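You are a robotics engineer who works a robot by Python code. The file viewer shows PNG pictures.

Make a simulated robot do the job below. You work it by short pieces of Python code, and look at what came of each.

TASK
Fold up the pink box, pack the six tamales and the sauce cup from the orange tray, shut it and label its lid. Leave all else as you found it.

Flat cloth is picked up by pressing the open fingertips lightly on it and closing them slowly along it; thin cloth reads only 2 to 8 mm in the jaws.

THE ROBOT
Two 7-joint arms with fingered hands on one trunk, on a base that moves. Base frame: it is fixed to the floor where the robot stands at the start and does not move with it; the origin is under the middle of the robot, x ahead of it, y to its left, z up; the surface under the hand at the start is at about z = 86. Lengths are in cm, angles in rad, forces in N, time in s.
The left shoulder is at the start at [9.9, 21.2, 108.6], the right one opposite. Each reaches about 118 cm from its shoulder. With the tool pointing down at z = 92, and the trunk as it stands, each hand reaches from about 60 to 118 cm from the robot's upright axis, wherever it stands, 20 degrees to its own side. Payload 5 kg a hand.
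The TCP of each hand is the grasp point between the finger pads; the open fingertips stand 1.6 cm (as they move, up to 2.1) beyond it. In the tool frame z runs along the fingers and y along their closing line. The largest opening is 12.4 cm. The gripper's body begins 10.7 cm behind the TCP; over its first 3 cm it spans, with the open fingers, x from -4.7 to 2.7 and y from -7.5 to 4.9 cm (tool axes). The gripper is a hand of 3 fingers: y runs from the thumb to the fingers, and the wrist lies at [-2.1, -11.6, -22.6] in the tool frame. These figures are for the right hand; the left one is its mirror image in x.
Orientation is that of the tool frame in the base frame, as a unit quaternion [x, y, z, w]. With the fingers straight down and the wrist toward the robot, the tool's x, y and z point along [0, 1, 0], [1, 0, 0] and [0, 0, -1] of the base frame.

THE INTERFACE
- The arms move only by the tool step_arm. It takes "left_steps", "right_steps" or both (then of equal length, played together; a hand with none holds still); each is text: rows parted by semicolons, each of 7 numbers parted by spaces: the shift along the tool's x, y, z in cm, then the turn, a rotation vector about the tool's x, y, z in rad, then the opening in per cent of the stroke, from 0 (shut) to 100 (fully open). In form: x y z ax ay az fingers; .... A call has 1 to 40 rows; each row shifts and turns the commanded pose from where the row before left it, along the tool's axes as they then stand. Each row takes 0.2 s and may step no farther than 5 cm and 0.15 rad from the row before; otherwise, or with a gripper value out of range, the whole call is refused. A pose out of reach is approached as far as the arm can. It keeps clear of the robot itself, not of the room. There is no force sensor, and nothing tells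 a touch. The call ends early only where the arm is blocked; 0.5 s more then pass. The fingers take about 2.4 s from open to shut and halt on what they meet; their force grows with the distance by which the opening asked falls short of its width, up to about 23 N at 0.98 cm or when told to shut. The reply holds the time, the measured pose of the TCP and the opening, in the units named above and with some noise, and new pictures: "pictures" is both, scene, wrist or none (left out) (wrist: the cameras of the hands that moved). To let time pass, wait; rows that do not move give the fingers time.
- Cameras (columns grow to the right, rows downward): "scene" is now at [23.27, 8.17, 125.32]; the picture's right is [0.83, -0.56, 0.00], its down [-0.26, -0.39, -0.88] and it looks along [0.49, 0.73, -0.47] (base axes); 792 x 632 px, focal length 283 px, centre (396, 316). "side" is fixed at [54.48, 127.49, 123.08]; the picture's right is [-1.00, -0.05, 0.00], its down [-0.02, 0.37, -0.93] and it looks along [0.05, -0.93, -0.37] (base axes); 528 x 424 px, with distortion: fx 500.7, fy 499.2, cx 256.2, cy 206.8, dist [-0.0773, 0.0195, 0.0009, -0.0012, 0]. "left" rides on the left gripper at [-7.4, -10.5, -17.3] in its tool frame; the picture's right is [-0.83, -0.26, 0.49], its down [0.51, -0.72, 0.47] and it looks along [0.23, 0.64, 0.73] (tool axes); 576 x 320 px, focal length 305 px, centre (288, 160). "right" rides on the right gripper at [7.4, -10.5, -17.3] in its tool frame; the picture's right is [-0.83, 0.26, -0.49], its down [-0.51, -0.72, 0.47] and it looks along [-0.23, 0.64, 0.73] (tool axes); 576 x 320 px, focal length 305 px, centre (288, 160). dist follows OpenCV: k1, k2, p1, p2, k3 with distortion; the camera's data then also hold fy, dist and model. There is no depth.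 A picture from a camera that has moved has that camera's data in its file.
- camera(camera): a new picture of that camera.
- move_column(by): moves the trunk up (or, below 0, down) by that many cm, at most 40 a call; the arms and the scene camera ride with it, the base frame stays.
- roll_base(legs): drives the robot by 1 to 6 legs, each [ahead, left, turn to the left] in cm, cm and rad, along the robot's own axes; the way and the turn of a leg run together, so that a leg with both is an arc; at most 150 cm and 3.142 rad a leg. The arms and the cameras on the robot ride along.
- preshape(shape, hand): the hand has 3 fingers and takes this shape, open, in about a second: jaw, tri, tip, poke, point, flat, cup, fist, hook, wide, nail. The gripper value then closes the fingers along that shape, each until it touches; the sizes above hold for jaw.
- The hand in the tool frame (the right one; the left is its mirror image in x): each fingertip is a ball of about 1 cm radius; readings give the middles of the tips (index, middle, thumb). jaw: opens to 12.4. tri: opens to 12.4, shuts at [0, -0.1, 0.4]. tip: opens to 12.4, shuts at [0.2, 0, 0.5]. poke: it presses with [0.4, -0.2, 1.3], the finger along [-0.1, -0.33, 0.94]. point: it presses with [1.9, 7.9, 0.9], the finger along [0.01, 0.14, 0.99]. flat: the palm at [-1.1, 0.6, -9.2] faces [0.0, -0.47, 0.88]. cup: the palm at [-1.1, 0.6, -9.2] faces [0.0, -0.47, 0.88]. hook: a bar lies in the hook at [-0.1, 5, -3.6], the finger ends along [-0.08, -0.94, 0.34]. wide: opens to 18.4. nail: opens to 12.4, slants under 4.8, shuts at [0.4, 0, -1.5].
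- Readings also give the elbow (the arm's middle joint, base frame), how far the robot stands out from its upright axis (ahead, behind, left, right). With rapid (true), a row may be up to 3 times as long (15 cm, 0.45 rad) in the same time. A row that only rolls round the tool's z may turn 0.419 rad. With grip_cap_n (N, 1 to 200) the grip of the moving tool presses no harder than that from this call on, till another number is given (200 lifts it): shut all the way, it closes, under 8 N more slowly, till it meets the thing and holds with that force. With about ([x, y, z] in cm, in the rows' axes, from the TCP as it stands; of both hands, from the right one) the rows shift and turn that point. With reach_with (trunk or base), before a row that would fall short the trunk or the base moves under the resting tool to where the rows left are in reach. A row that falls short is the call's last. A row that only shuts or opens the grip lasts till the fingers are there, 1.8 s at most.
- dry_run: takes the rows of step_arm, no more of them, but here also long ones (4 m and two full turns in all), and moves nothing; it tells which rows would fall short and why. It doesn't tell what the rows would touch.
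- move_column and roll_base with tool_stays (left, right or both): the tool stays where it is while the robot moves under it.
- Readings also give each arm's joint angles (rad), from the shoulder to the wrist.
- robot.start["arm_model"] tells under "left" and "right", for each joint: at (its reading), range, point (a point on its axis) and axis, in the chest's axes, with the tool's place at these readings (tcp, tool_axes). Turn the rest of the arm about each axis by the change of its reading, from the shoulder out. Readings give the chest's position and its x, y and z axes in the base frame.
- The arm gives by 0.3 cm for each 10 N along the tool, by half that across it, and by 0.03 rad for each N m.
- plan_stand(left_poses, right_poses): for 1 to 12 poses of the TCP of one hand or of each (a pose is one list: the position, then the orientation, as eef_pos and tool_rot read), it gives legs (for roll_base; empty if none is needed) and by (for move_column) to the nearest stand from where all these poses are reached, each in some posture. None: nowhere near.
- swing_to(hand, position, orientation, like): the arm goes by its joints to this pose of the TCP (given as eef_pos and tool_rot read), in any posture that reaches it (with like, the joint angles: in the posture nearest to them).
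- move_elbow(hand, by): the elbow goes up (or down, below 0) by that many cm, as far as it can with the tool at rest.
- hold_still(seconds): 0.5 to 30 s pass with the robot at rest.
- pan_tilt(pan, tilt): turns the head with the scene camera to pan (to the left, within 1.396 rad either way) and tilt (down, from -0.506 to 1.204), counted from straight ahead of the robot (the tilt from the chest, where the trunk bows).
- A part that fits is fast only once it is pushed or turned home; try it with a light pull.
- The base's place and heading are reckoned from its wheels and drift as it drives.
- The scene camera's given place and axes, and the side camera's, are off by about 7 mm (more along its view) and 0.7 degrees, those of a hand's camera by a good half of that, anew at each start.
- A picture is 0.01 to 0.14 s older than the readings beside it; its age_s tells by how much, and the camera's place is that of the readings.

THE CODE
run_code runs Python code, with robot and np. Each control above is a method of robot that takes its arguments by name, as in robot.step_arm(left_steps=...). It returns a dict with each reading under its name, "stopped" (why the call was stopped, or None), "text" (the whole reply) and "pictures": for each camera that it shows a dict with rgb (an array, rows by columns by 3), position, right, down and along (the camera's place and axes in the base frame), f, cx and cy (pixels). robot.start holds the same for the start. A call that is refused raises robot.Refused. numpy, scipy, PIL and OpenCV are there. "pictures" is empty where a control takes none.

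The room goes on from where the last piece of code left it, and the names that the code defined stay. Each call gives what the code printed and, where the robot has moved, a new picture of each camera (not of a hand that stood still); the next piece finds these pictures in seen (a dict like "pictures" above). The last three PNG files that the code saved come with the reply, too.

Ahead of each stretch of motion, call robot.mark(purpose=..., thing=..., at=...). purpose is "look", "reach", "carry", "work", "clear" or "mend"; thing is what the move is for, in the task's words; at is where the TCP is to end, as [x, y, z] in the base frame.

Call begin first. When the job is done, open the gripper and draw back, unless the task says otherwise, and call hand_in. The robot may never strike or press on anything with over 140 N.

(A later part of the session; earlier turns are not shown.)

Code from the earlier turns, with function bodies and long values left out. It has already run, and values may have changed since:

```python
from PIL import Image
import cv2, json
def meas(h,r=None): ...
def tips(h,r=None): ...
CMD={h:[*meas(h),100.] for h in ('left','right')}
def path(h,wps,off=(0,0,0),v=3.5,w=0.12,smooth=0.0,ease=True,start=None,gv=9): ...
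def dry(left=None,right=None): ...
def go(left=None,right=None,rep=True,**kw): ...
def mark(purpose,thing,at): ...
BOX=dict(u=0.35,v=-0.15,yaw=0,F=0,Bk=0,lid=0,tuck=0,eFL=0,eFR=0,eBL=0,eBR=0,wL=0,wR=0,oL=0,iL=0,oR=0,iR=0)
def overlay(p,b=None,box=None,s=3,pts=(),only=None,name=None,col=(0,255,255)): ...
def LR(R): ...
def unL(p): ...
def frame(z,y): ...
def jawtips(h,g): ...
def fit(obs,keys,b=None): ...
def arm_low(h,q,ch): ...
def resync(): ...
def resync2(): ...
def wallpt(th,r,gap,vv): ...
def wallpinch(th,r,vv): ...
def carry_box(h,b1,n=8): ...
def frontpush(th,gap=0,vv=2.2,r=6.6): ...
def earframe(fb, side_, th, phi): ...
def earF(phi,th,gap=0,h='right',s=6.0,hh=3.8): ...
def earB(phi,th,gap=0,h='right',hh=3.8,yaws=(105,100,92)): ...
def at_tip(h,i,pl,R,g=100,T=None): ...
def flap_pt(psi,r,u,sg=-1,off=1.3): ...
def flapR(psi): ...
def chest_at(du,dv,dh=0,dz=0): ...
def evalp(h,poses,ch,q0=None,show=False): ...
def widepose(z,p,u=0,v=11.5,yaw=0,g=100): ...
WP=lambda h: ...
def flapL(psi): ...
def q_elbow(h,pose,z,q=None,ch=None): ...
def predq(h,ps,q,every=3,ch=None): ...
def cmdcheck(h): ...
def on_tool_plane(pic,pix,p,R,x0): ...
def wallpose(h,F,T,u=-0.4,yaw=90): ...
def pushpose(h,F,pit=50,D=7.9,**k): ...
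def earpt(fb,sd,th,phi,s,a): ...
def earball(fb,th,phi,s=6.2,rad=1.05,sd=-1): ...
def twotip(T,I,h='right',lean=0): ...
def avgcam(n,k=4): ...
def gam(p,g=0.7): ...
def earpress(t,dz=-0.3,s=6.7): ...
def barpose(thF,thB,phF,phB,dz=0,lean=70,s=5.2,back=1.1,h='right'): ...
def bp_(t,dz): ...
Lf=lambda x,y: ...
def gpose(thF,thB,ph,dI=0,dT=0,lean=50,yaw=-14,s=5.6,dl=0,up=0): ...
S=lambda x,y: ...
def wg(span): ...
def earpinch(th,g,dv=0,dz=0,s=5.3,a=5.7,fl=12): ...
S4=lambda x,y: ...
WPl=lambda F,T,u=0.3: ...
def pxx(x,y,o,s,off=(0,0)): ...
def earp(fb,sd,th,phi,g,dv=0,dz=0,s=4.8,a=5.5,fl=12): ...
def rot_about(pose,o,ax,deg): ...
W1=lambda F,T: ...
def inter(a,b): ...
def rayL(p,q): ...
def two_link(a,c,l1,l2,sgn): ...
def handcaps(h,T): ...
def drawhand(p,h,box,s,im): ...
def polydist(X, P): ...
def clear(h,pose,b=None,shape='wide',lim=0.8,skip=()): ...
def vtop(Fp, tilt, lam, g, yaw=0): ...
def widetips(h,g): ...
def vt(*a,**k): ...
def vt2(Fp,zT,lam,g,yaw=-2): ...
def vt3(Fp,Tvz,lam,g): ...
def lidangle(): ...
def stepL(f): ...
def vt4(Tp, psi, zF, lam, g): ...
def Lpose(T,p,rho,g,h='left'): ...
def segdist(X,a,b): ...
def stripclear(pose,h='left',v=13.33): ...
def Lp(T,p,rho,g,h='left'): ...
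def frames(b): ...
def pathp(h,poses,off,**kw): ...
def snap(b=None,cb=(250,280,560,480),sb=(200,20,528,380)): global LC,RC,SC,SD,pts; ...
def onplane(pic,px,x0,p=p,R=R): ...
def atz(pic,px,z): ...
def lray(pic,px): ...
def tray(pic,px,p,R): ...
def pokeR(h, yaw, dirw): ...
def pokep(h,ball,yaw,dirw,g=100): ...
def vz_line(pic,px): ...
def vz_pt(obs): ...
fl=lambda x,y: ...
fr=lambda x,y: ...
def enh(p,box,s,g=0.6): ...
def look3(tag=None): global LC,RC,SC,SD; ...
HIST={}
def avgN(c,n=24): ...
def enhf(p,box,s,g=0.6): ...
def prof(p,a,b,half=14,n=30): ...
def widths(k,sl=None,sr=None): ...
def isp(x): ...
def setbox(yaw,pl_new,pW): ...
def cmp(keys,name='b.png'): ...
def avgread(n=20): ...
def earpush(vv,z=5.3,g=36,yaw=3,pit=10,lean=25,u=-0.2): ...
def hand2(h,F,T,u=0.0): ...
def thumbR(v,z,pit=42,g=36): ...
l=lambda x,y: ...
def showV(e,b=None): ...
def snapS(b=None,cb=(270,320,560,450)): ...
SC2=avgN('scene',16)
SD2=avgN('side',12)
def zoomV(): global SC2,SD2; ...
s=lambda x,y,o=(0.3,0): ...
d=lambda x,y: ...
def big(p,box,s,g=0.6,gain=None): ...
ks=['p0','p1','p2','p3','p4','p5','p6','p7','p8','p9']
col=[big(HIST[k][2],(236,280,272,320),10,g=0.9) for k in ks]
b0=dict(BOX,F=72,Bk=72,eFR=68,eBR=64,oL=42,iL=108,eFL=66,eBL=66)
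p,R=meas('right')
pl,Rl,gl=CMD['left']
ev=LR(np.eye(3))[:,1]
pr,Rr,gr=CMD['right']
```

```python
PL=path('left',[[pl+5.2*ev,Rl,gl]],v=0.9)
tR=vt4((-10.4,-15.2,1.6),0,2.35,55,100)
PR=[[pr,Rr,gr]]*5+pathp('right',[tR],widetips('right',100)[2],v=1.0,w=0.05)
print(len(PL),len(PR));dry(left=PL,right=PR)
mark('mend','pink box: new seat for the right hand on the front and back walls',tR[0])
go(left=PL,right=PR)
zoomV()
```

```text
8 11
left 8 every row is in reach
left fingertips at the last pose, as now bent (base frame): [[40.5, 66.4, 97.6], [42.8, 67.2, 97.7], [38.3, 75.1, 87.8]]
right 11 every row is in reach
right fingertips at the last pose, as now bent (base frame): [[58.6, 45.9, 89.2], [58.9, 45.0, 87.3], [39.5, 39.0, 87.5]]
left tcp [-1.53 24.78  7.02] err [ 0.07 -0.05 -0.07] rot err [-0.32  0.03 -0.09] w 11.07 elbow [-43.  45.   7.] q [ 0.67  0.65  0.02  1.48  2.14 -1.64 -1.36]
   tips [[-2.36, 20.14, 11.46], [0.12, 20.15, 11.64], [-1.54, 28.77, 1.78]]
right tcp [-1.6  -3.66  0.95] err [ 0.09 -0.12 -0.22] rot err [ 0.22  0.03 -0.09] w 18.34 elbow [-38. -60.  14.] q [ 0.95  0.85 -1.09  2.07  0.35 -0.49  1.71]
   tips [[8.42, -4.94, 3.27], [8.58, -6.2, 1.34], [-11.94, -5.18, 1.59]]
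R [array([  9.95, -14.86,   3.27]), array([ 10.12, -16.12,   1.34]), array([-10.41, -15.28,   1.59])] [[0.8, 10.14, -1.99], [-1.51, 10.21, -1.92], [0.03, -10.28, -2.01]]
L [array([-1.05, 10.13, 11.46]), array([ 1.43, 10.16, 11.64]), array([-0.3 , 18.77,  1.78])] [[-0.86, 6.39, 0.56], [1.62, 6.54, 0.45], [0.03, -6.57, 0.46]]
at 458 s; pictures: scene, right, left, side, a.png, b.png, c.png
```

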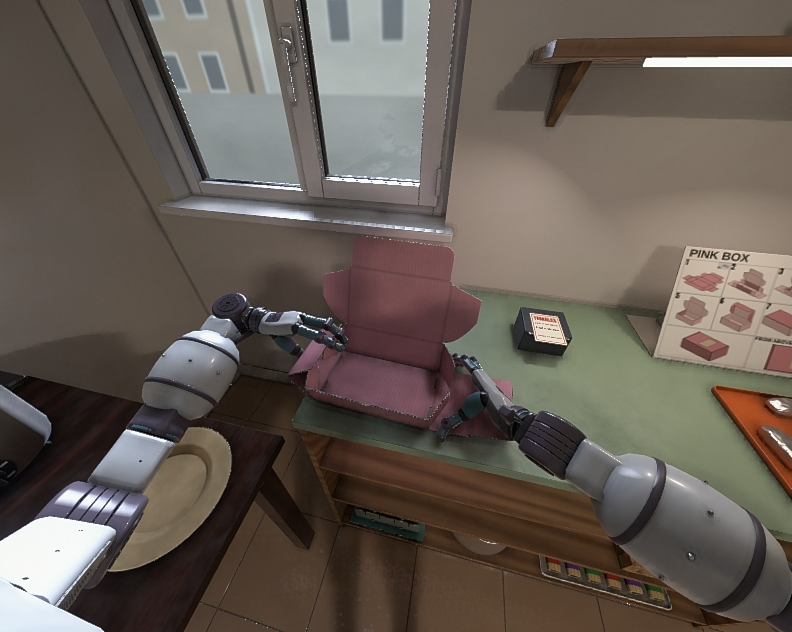

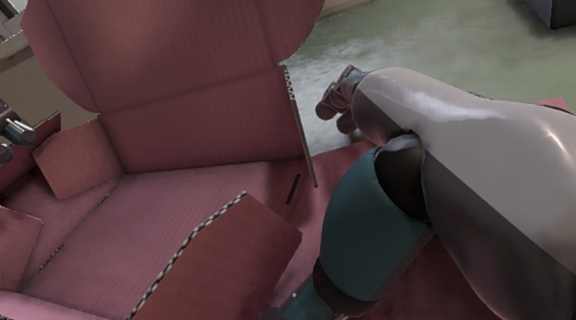

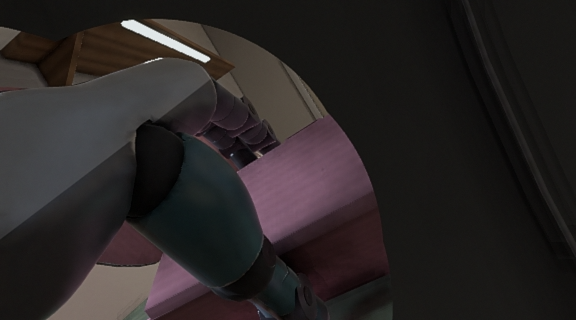

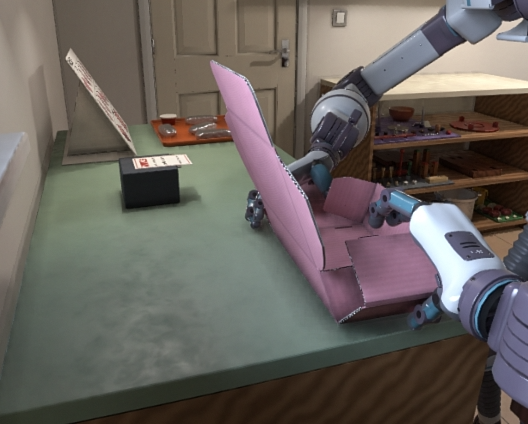

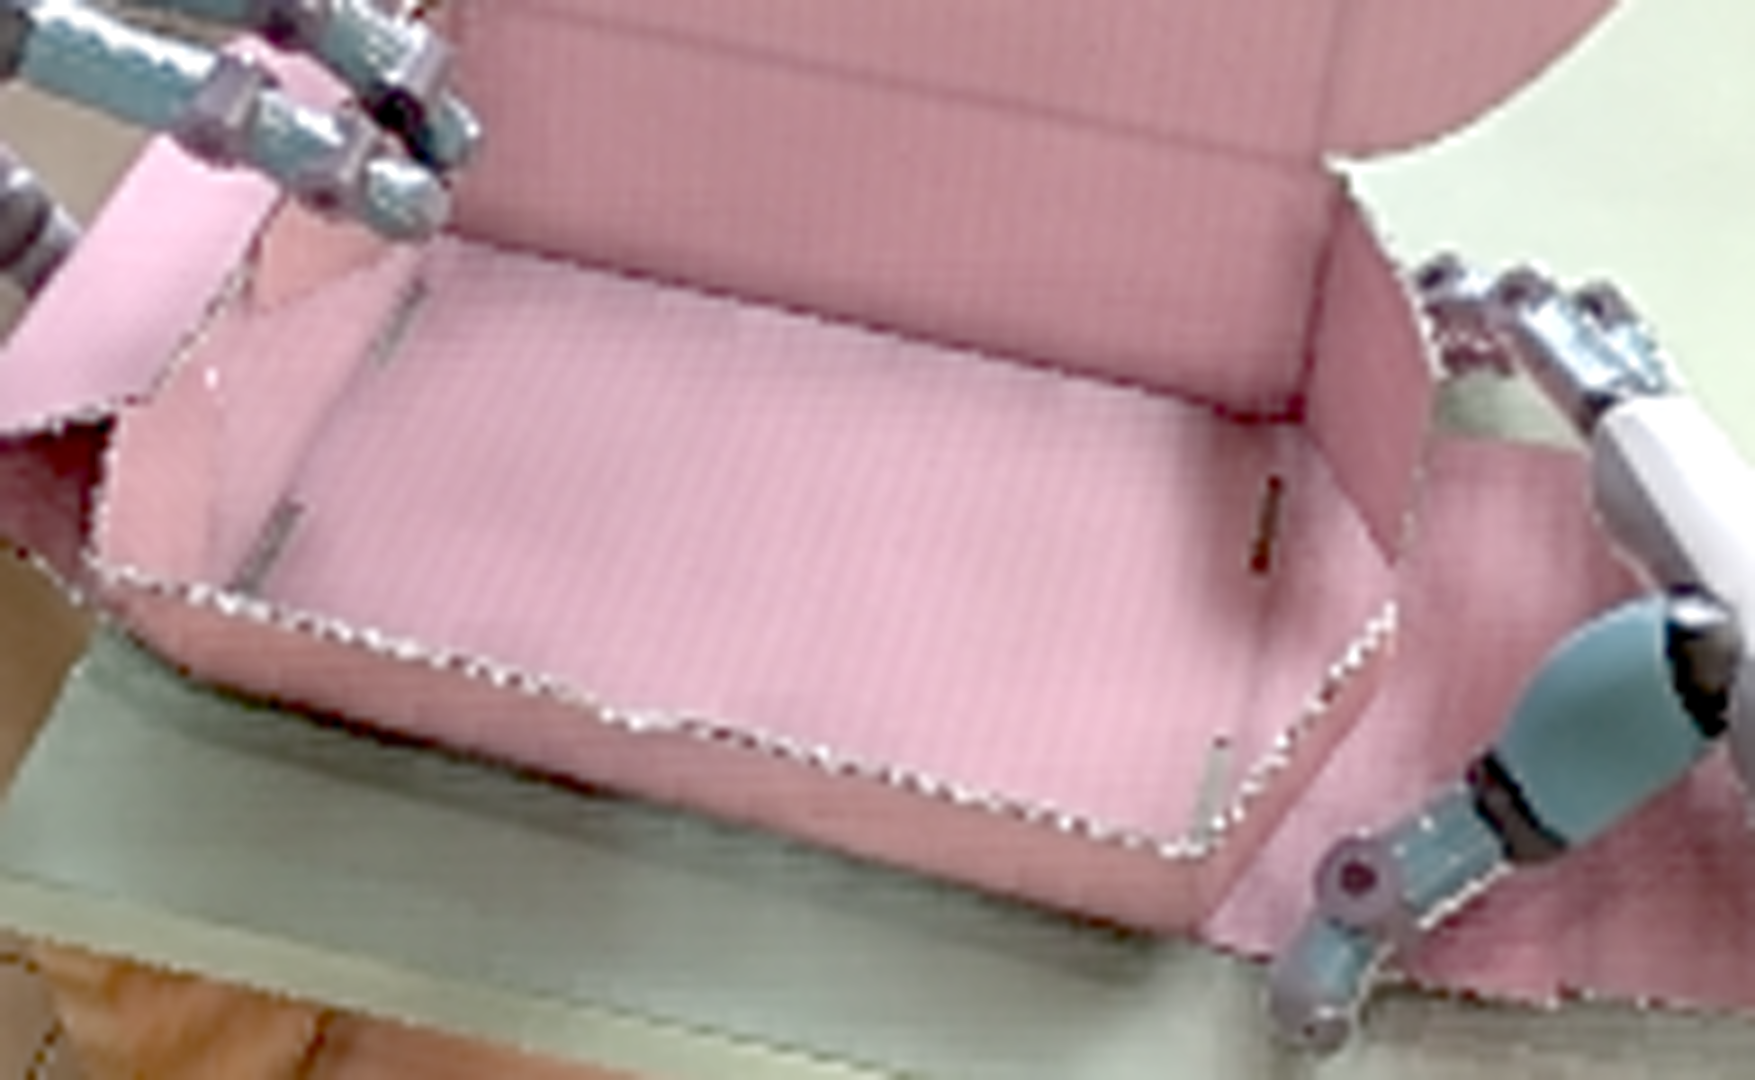

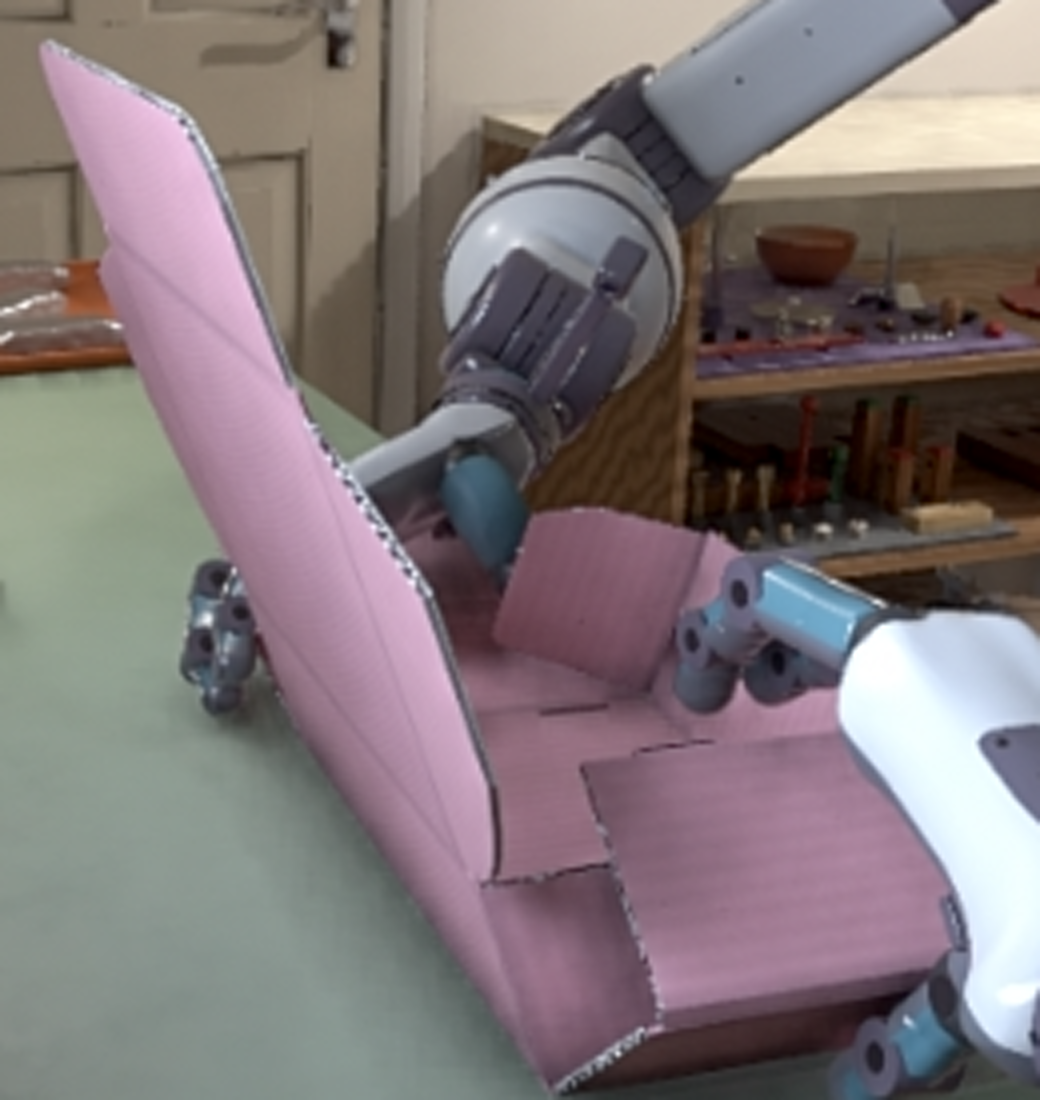

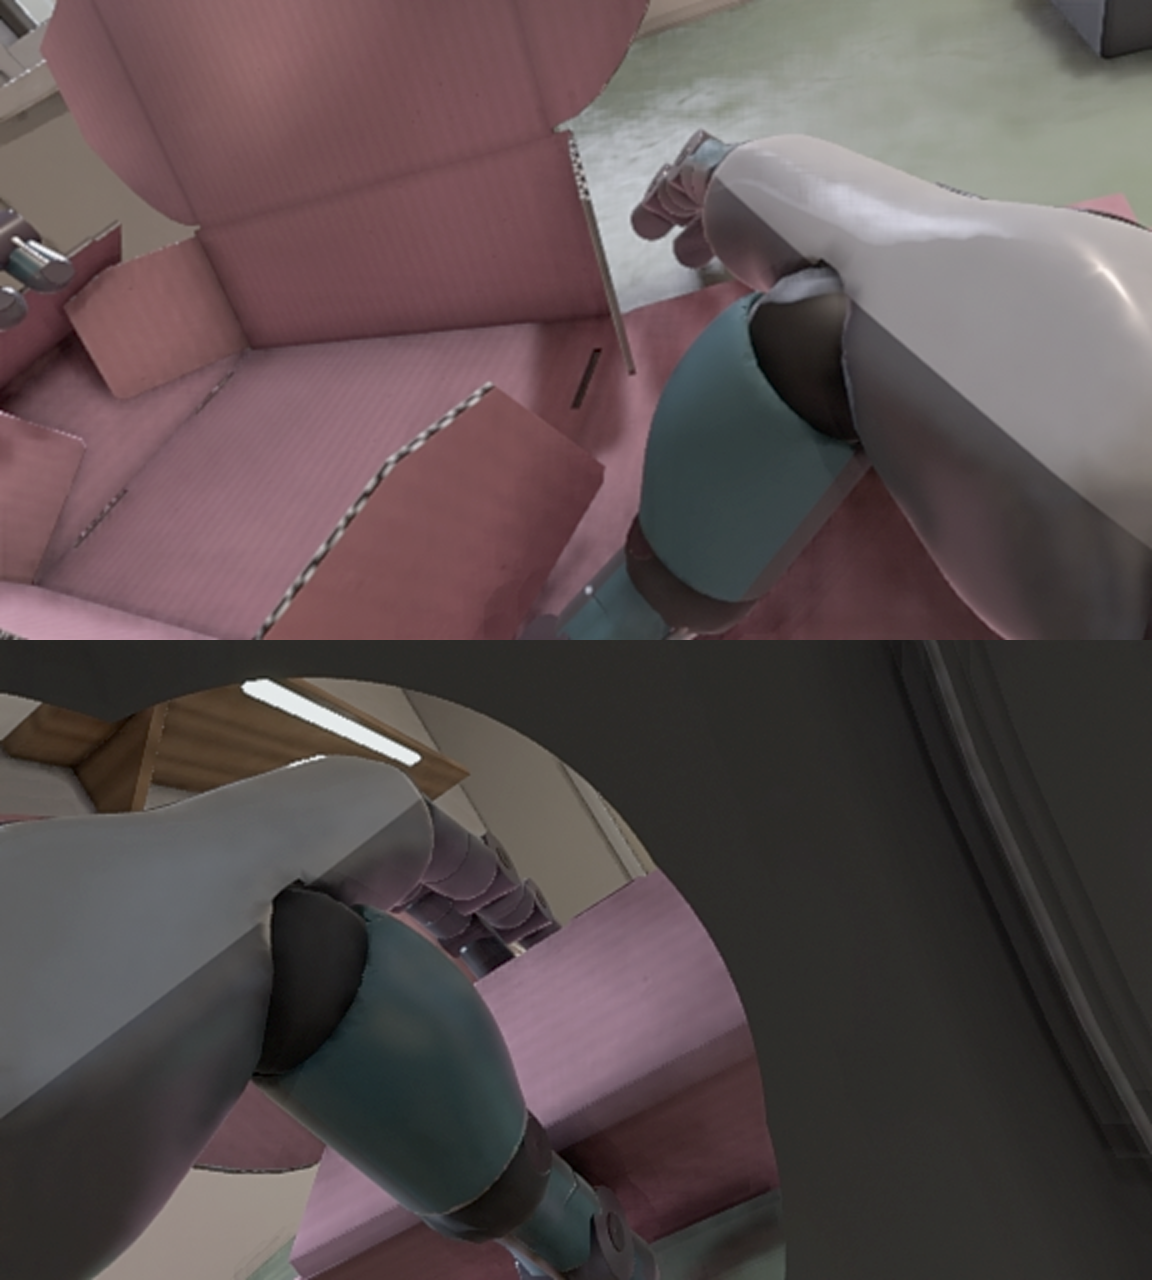

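```python
RC=avgcam('right')
sp=lambda x,y:pxx(x,y,(295,325),9,(0.3,0))
obs=[(SC2,('floor',(-8.35,-13.6,-0.15)),sp(1197,937)),(SC2,('floor',(8.05,-13.45,0.15)),sp(1300,422)),(SC2,('floor',(8.05,13.45,0.15)),sp(430,238)),
 (SC2,('floor',(4.2,-13.15,0.15)),sp(1268,525)),(SC2,('floor',(4.2,13.15,0.15)),sp(398,320)),
 (SC2,('F',(-8.3,-13.45)),sp(1185,850)),(SC2,('F',(-8.3,13.45)),sp(100,570)),(SC2,('F',(-7.3,0)),sp(632,720)),(SC2,('Bk',(8.3,-13.45)),sp(1340,170))]
r1=fit(obs,['u','v','yaw','F','Bk'],b0)
rp=lambda x,y:pxx(x,y,(0,0),2,(-1.5,-4))
obs=[(RC,('floor',(8.05,-13.3,0.15)),rp(607,318)),(RC,('floor',(8.05,13.3,0.15)),rp(247,348)),(RC,('floor',(4.2,-13.15,0.15)),rp(587,378)),(RC,('floor',(-8.05,13.3,0.15)),rp(35,583)),(RC,('floor',(-4.2,13.15,0.15)),rp(102,517)),
 (RC,('Bk',(8.3,-13.45)),rp(568,130)),(RC,('Bk',(8.3,13.45)),rp(198,230))]
r2=fit(obs,['u','v','yaw','Bk'],b0)
print(r1,r2)
b1=dict(b0,**r1)
pts=list(tips('right'))+list(tips('left'))
overlay(SC2,b1,(400,335,490,450),12,pts,name='a.png',only=['floor','F','Bk'])
overlay(SD2,b1,(230,150,400,260),9,pts,name='b.png',only=['floor','F','Bk'])
overlay(RC,b1,(200,40,420,320),5,pts,name='c.png',only=['floor','F','Bk'])
```

```text
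{'u': -1.7, 'v': 11.0, 'yaw': -1.5, 'F': 72.7, 'Bk': 73.9} res 1.8
{'u': -1.9, 'v': 10.8, 'yaw': -2.9, 'Bk': 70.5} res 4.1
{'u': np.float64(-1.6560633472993032), 'v': np.float64(11.029107201007996), 'yaw': np.float64(-1.4653160816680864), 'F': np.float64(72.71628635521274), 'Bk': np.float64(73.93935108264102)} {'u': np.float64(-1.9048372747820086), 'v': np.float64(10.844837373378967), 'yaw': np.float64(-2.8945557489035214), 'Bk': np.float64(70.54571645516121)}
at 458 s; pictures: a.png, b.png, c.png
```

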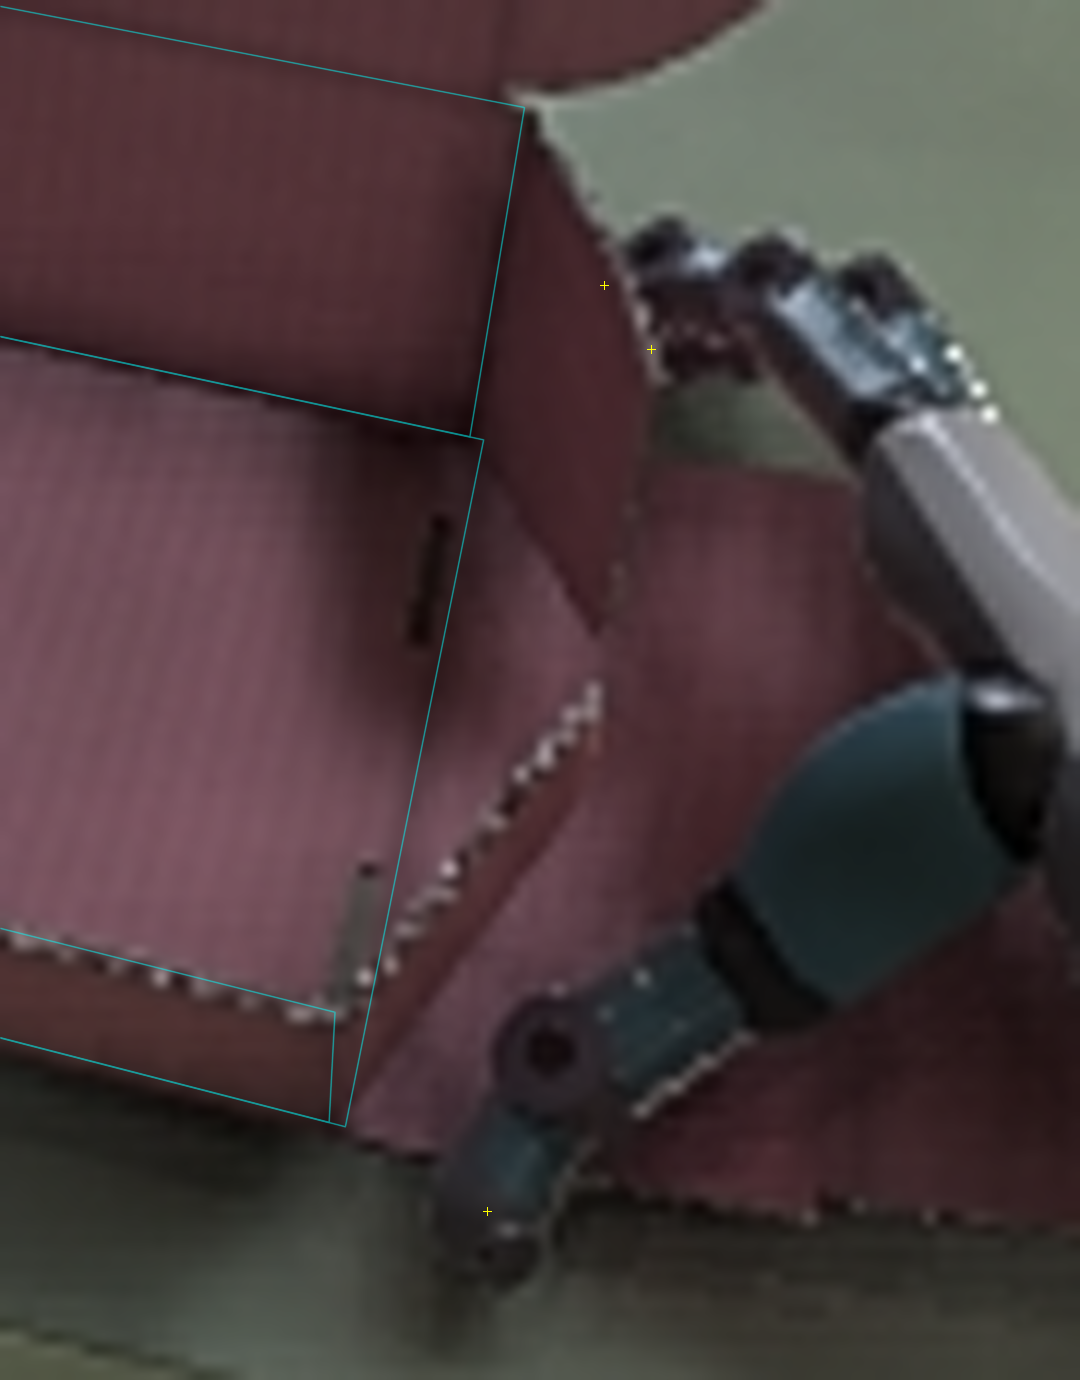

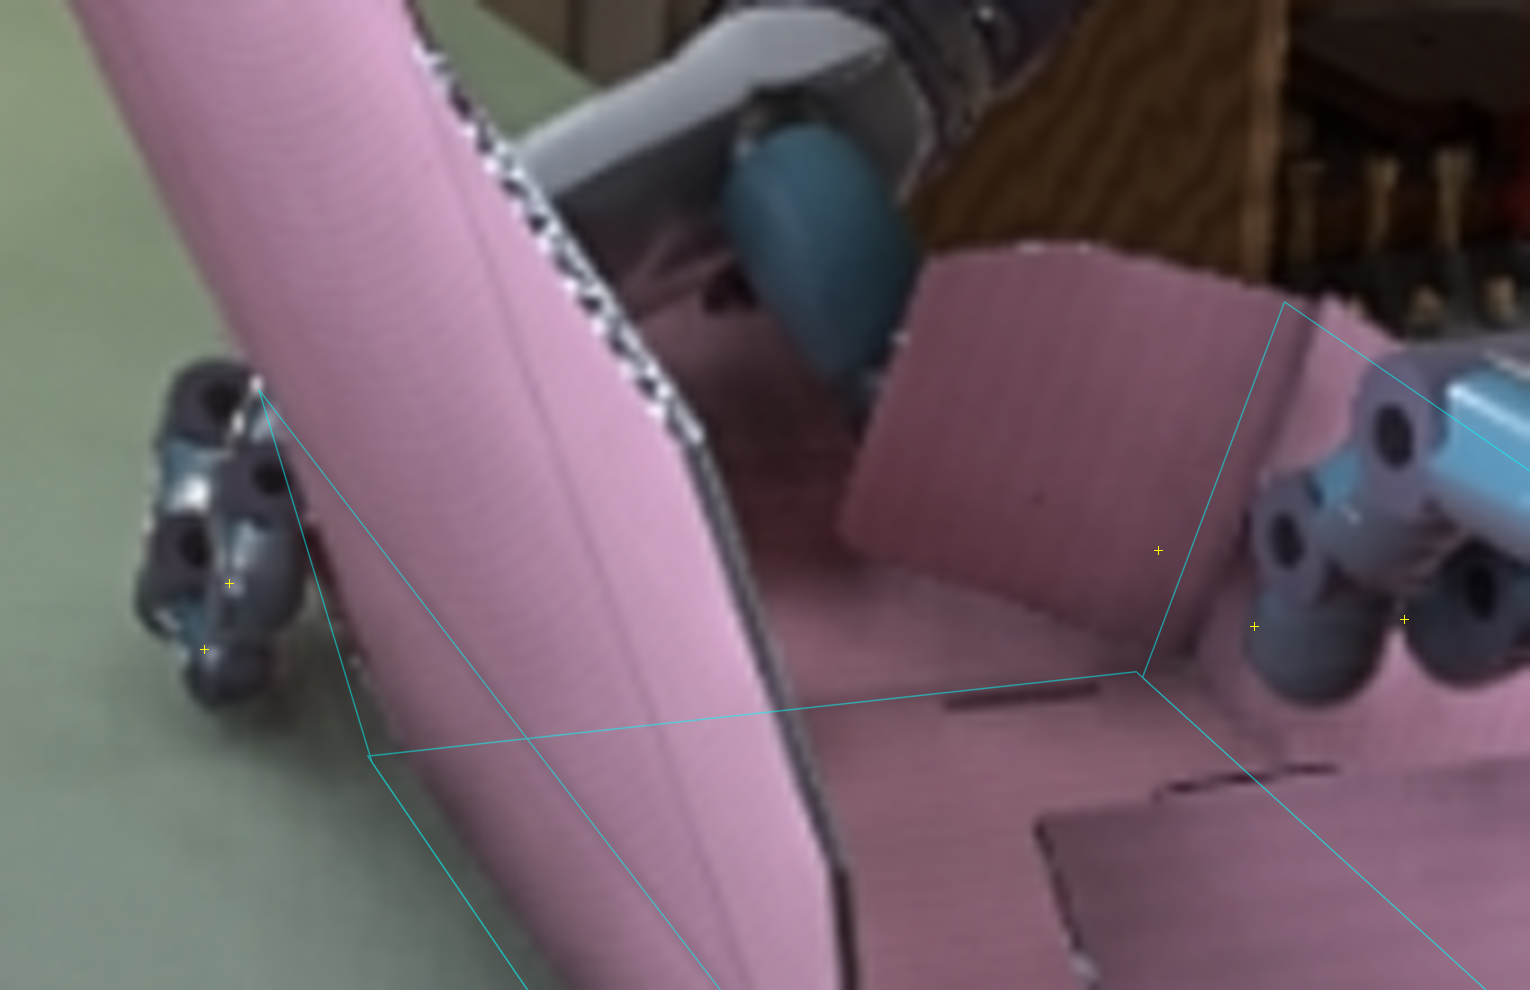

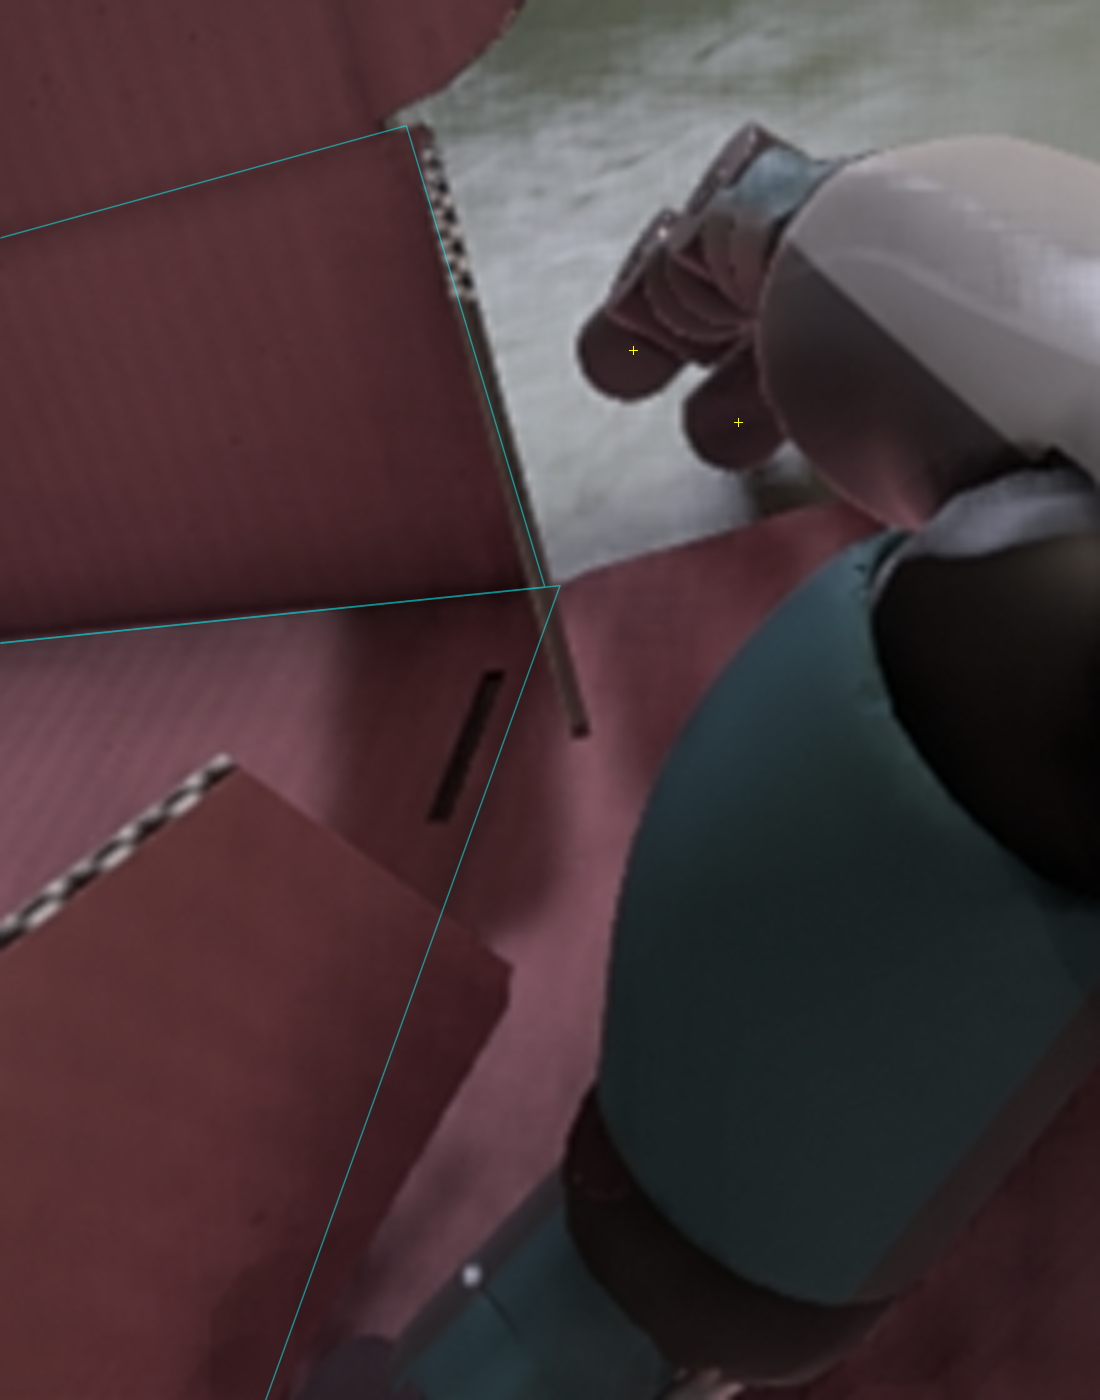

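```python
BOX.update(b1);BOX.update(F=72.7,Bk=73,yaw=-1.7)
print([unL(t).round(2) for t in tips('right')])
tR=vt4((-10.15,-14.2,2.2),0.5,2.3,56,100)
print([unL(tR[0]+tR[1]@t).round(2).tolist() for t in widetips('right',100)],clear('right',tR,BOX,lim=0.5))
PR=pathp('right',[tR],widetips('right',100)[2],v=0.8,w=0.05)
mark('reach','pink box: right corners of the front and back walls',tR[0])
go(right=PR)
SC2=avgN('scene',8);SD2=avgN('side',4);RC=avgcam('right')
pts=list(tips('right'))
overlay(SC2,BOX,(400,335,490,450),10,pts,name='a.png',only=['floor','F','Bk'])
overlay(SD2,BOX,(230,170,330,260),9,pts,name='b.png',only=['floor','F','Bk'])
overlay(RC,BOX,(200,40,420,320),4,pts,name='c.png',only=['floor','F','Bk'])
print([unL(t).round(2) for t in tips('right')])
```

```text
[array([ 10.54, -15.67,   3.27]), array([ 10.74, -16.92,   1.34]), array([ -9.8 , -16.51,   1.59])]
[[10.1, -13.39, 3.44], [10.19, -14.76, 1.4], [-10.15, -14.1, 2.32]] {'f0-Bk': -0.28, 'f0-eBR': -0.21, 'f1-table': 0.4, 'th1-eFR': 0.15, 'th2-F': 0.14, 'th2-eFR': 0.08}
right tcp [-1.96 -1.6   1.34] err [ 0.03 -0.2  -0.13] rot err [ 0.01 -0.08  0.25] w 18.37 elbow [-37. -59.  14.] q [ 0.95  0.81 -1.09  2.08  0.34 -0.54  1.74]
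   tips [[8.11, -2.97, 3.34], [8.21, -4.2, 1.39], [-12.29, -3.08, 2.26]]
[array([ 10.18, -13.7 ,   3.34]), array([ 10.31, -14.93,   1.39]), array([-10.21, -14.42,   2.26])]
at 459 s; pictures: scene, right, side, a.png, b.png, c.png
```

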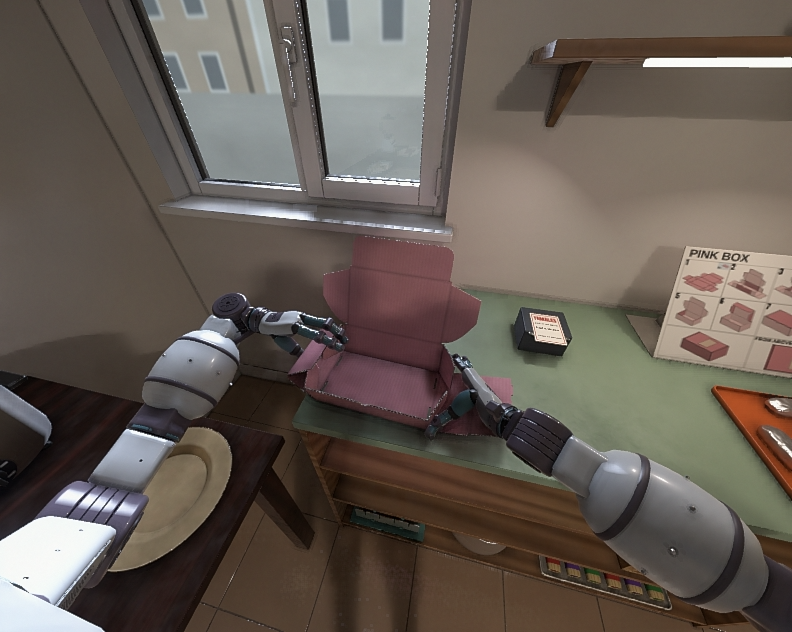

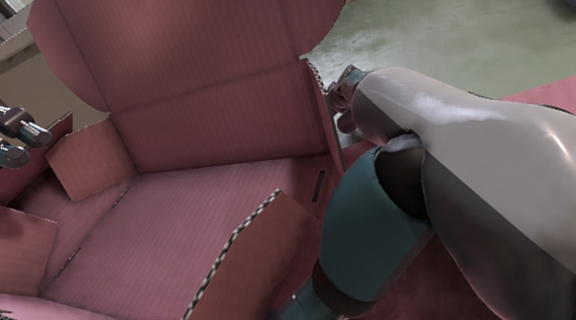

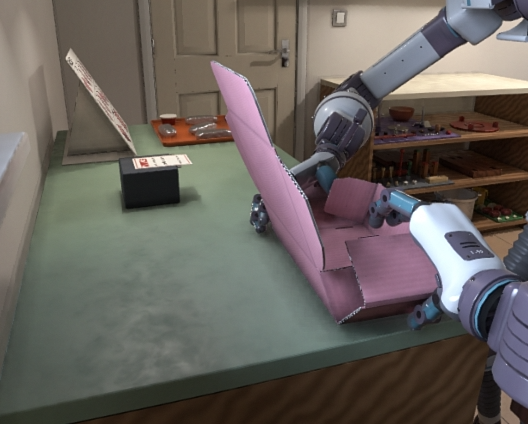

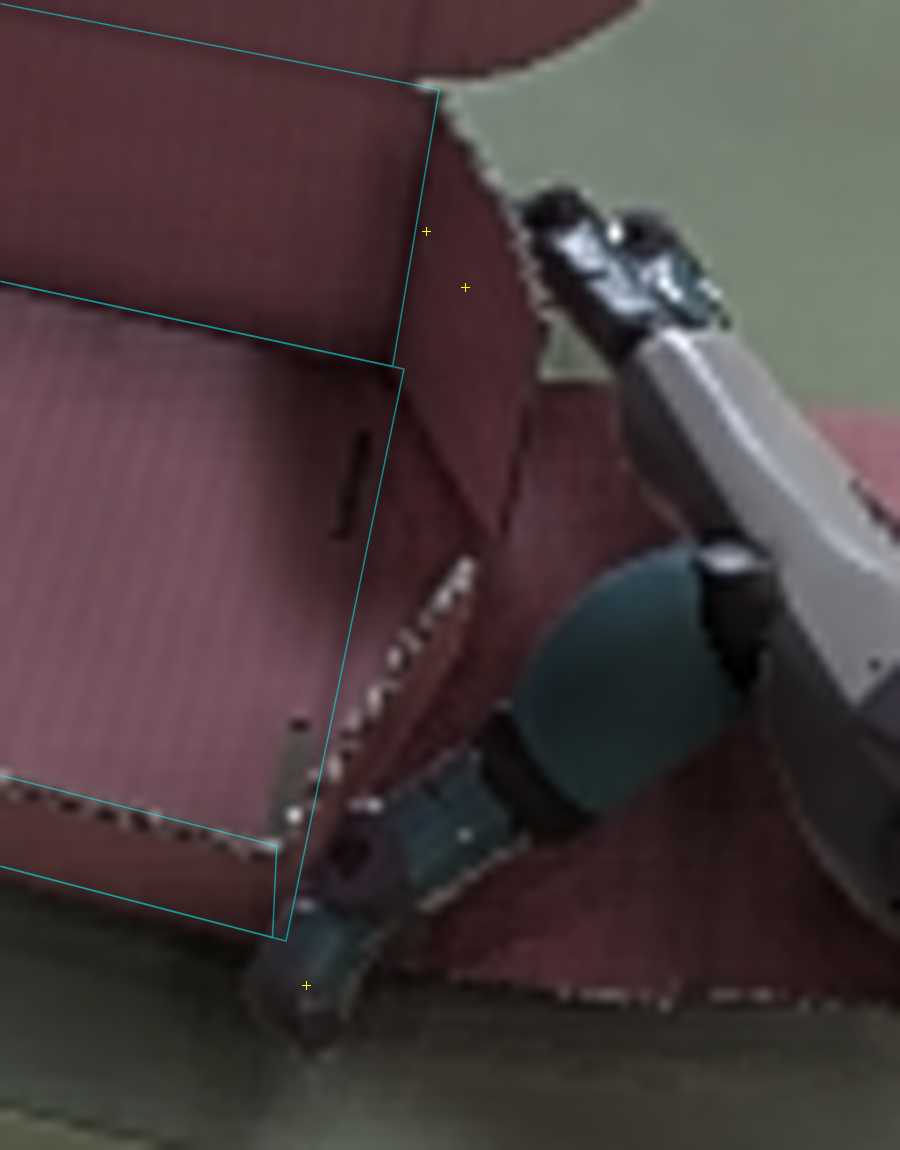

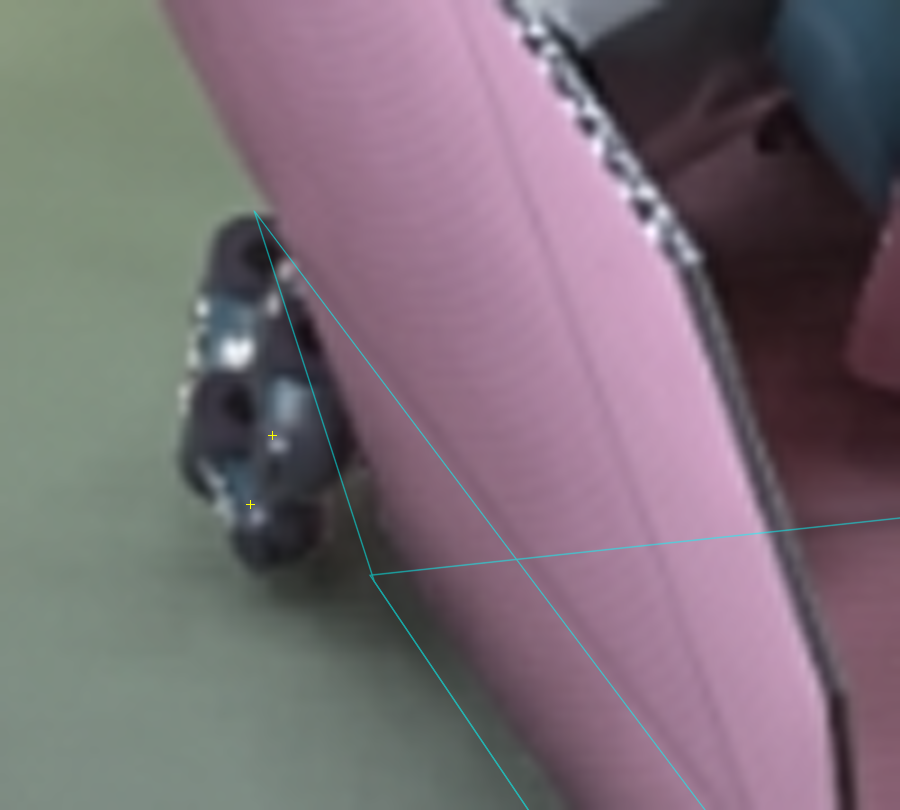

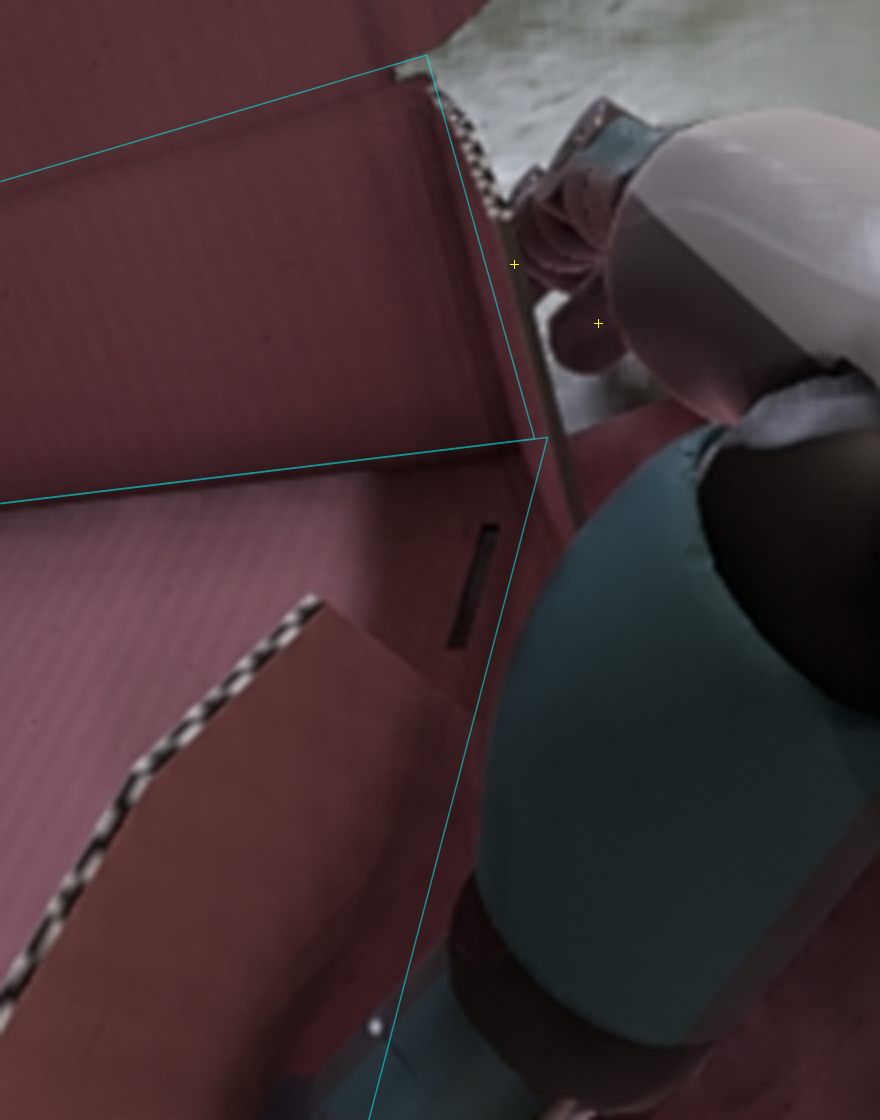

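```python
gl=CMD['left'][2]
tL=Lp((-0.6,13.65,1.95),48.5,0,gl)
tR=vt4((-10.05,-13.4,2.25),1.5,2.4,56,100)
PL=pathp('left',[tL],jawtips('left',gl)[2],v=0.6)
PR=pathp('right',[tR],widetips('right',100)[2],v=0.2,w=0.02)
PR=[CMD['right']]*max(0,len(PL)-len(PR))+PR
print(len(PL),len(PR))
mark('work','pink box: stand up the left wall over the ears',tL[0])
go(left=PL,right=PR)
zoomV()
```

```text
9 9
left tcp [-1.94 21.3   7.15] err [0.03 0.63 0.04] rot err [ 1.04  0.05 -0.15] w 10.98 elbow [-42.  44.   6.] q [ 0.68  0.64 -0.03  1.54  2.12 -1.61 -1.34]
   tips [[-2.98, 16.56, 11.58], [-0.46, 16.49, 11.66], [-1.7, 25.99, 1.69]]
right tcp [-1.86 -0.9   1.52] err [ 0.03 -0.47 -0.02] rot err [0.2  0.11 0.32] w 18.4 elbow [-36. -59.  13.] q [ 0.97  0.8  -1.11  2.07  0.37 -0.53  1.72]
   tips [[8.29, -2.11, 3.49], [8.36, -3.31, 1.55], [-12.24, -2.71, 2.31]]
R [array([ 10.33, -12.84,   3.49]), array([ 10.43, -14.04,   1.55]), array([-10.17, -14.05,   2.31])] [[0.77, 10.19, -2.0], [-1.51, 10.21, -1.92], [-0.16, -10.36, -2.05]]
L [array([-1.49,  5.49, 11.58]), array([ 1.03,  5.5 , 11.66]), array([-0.49, 14.95,  1.69])] [[-0.9, 6.49, 0.52], [1.62, 6.54, 0.45], [0.09, -7.2, 0.23]]
at 461 s; pictures: scene, right, left, side, a.png, b.png, c.png
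```

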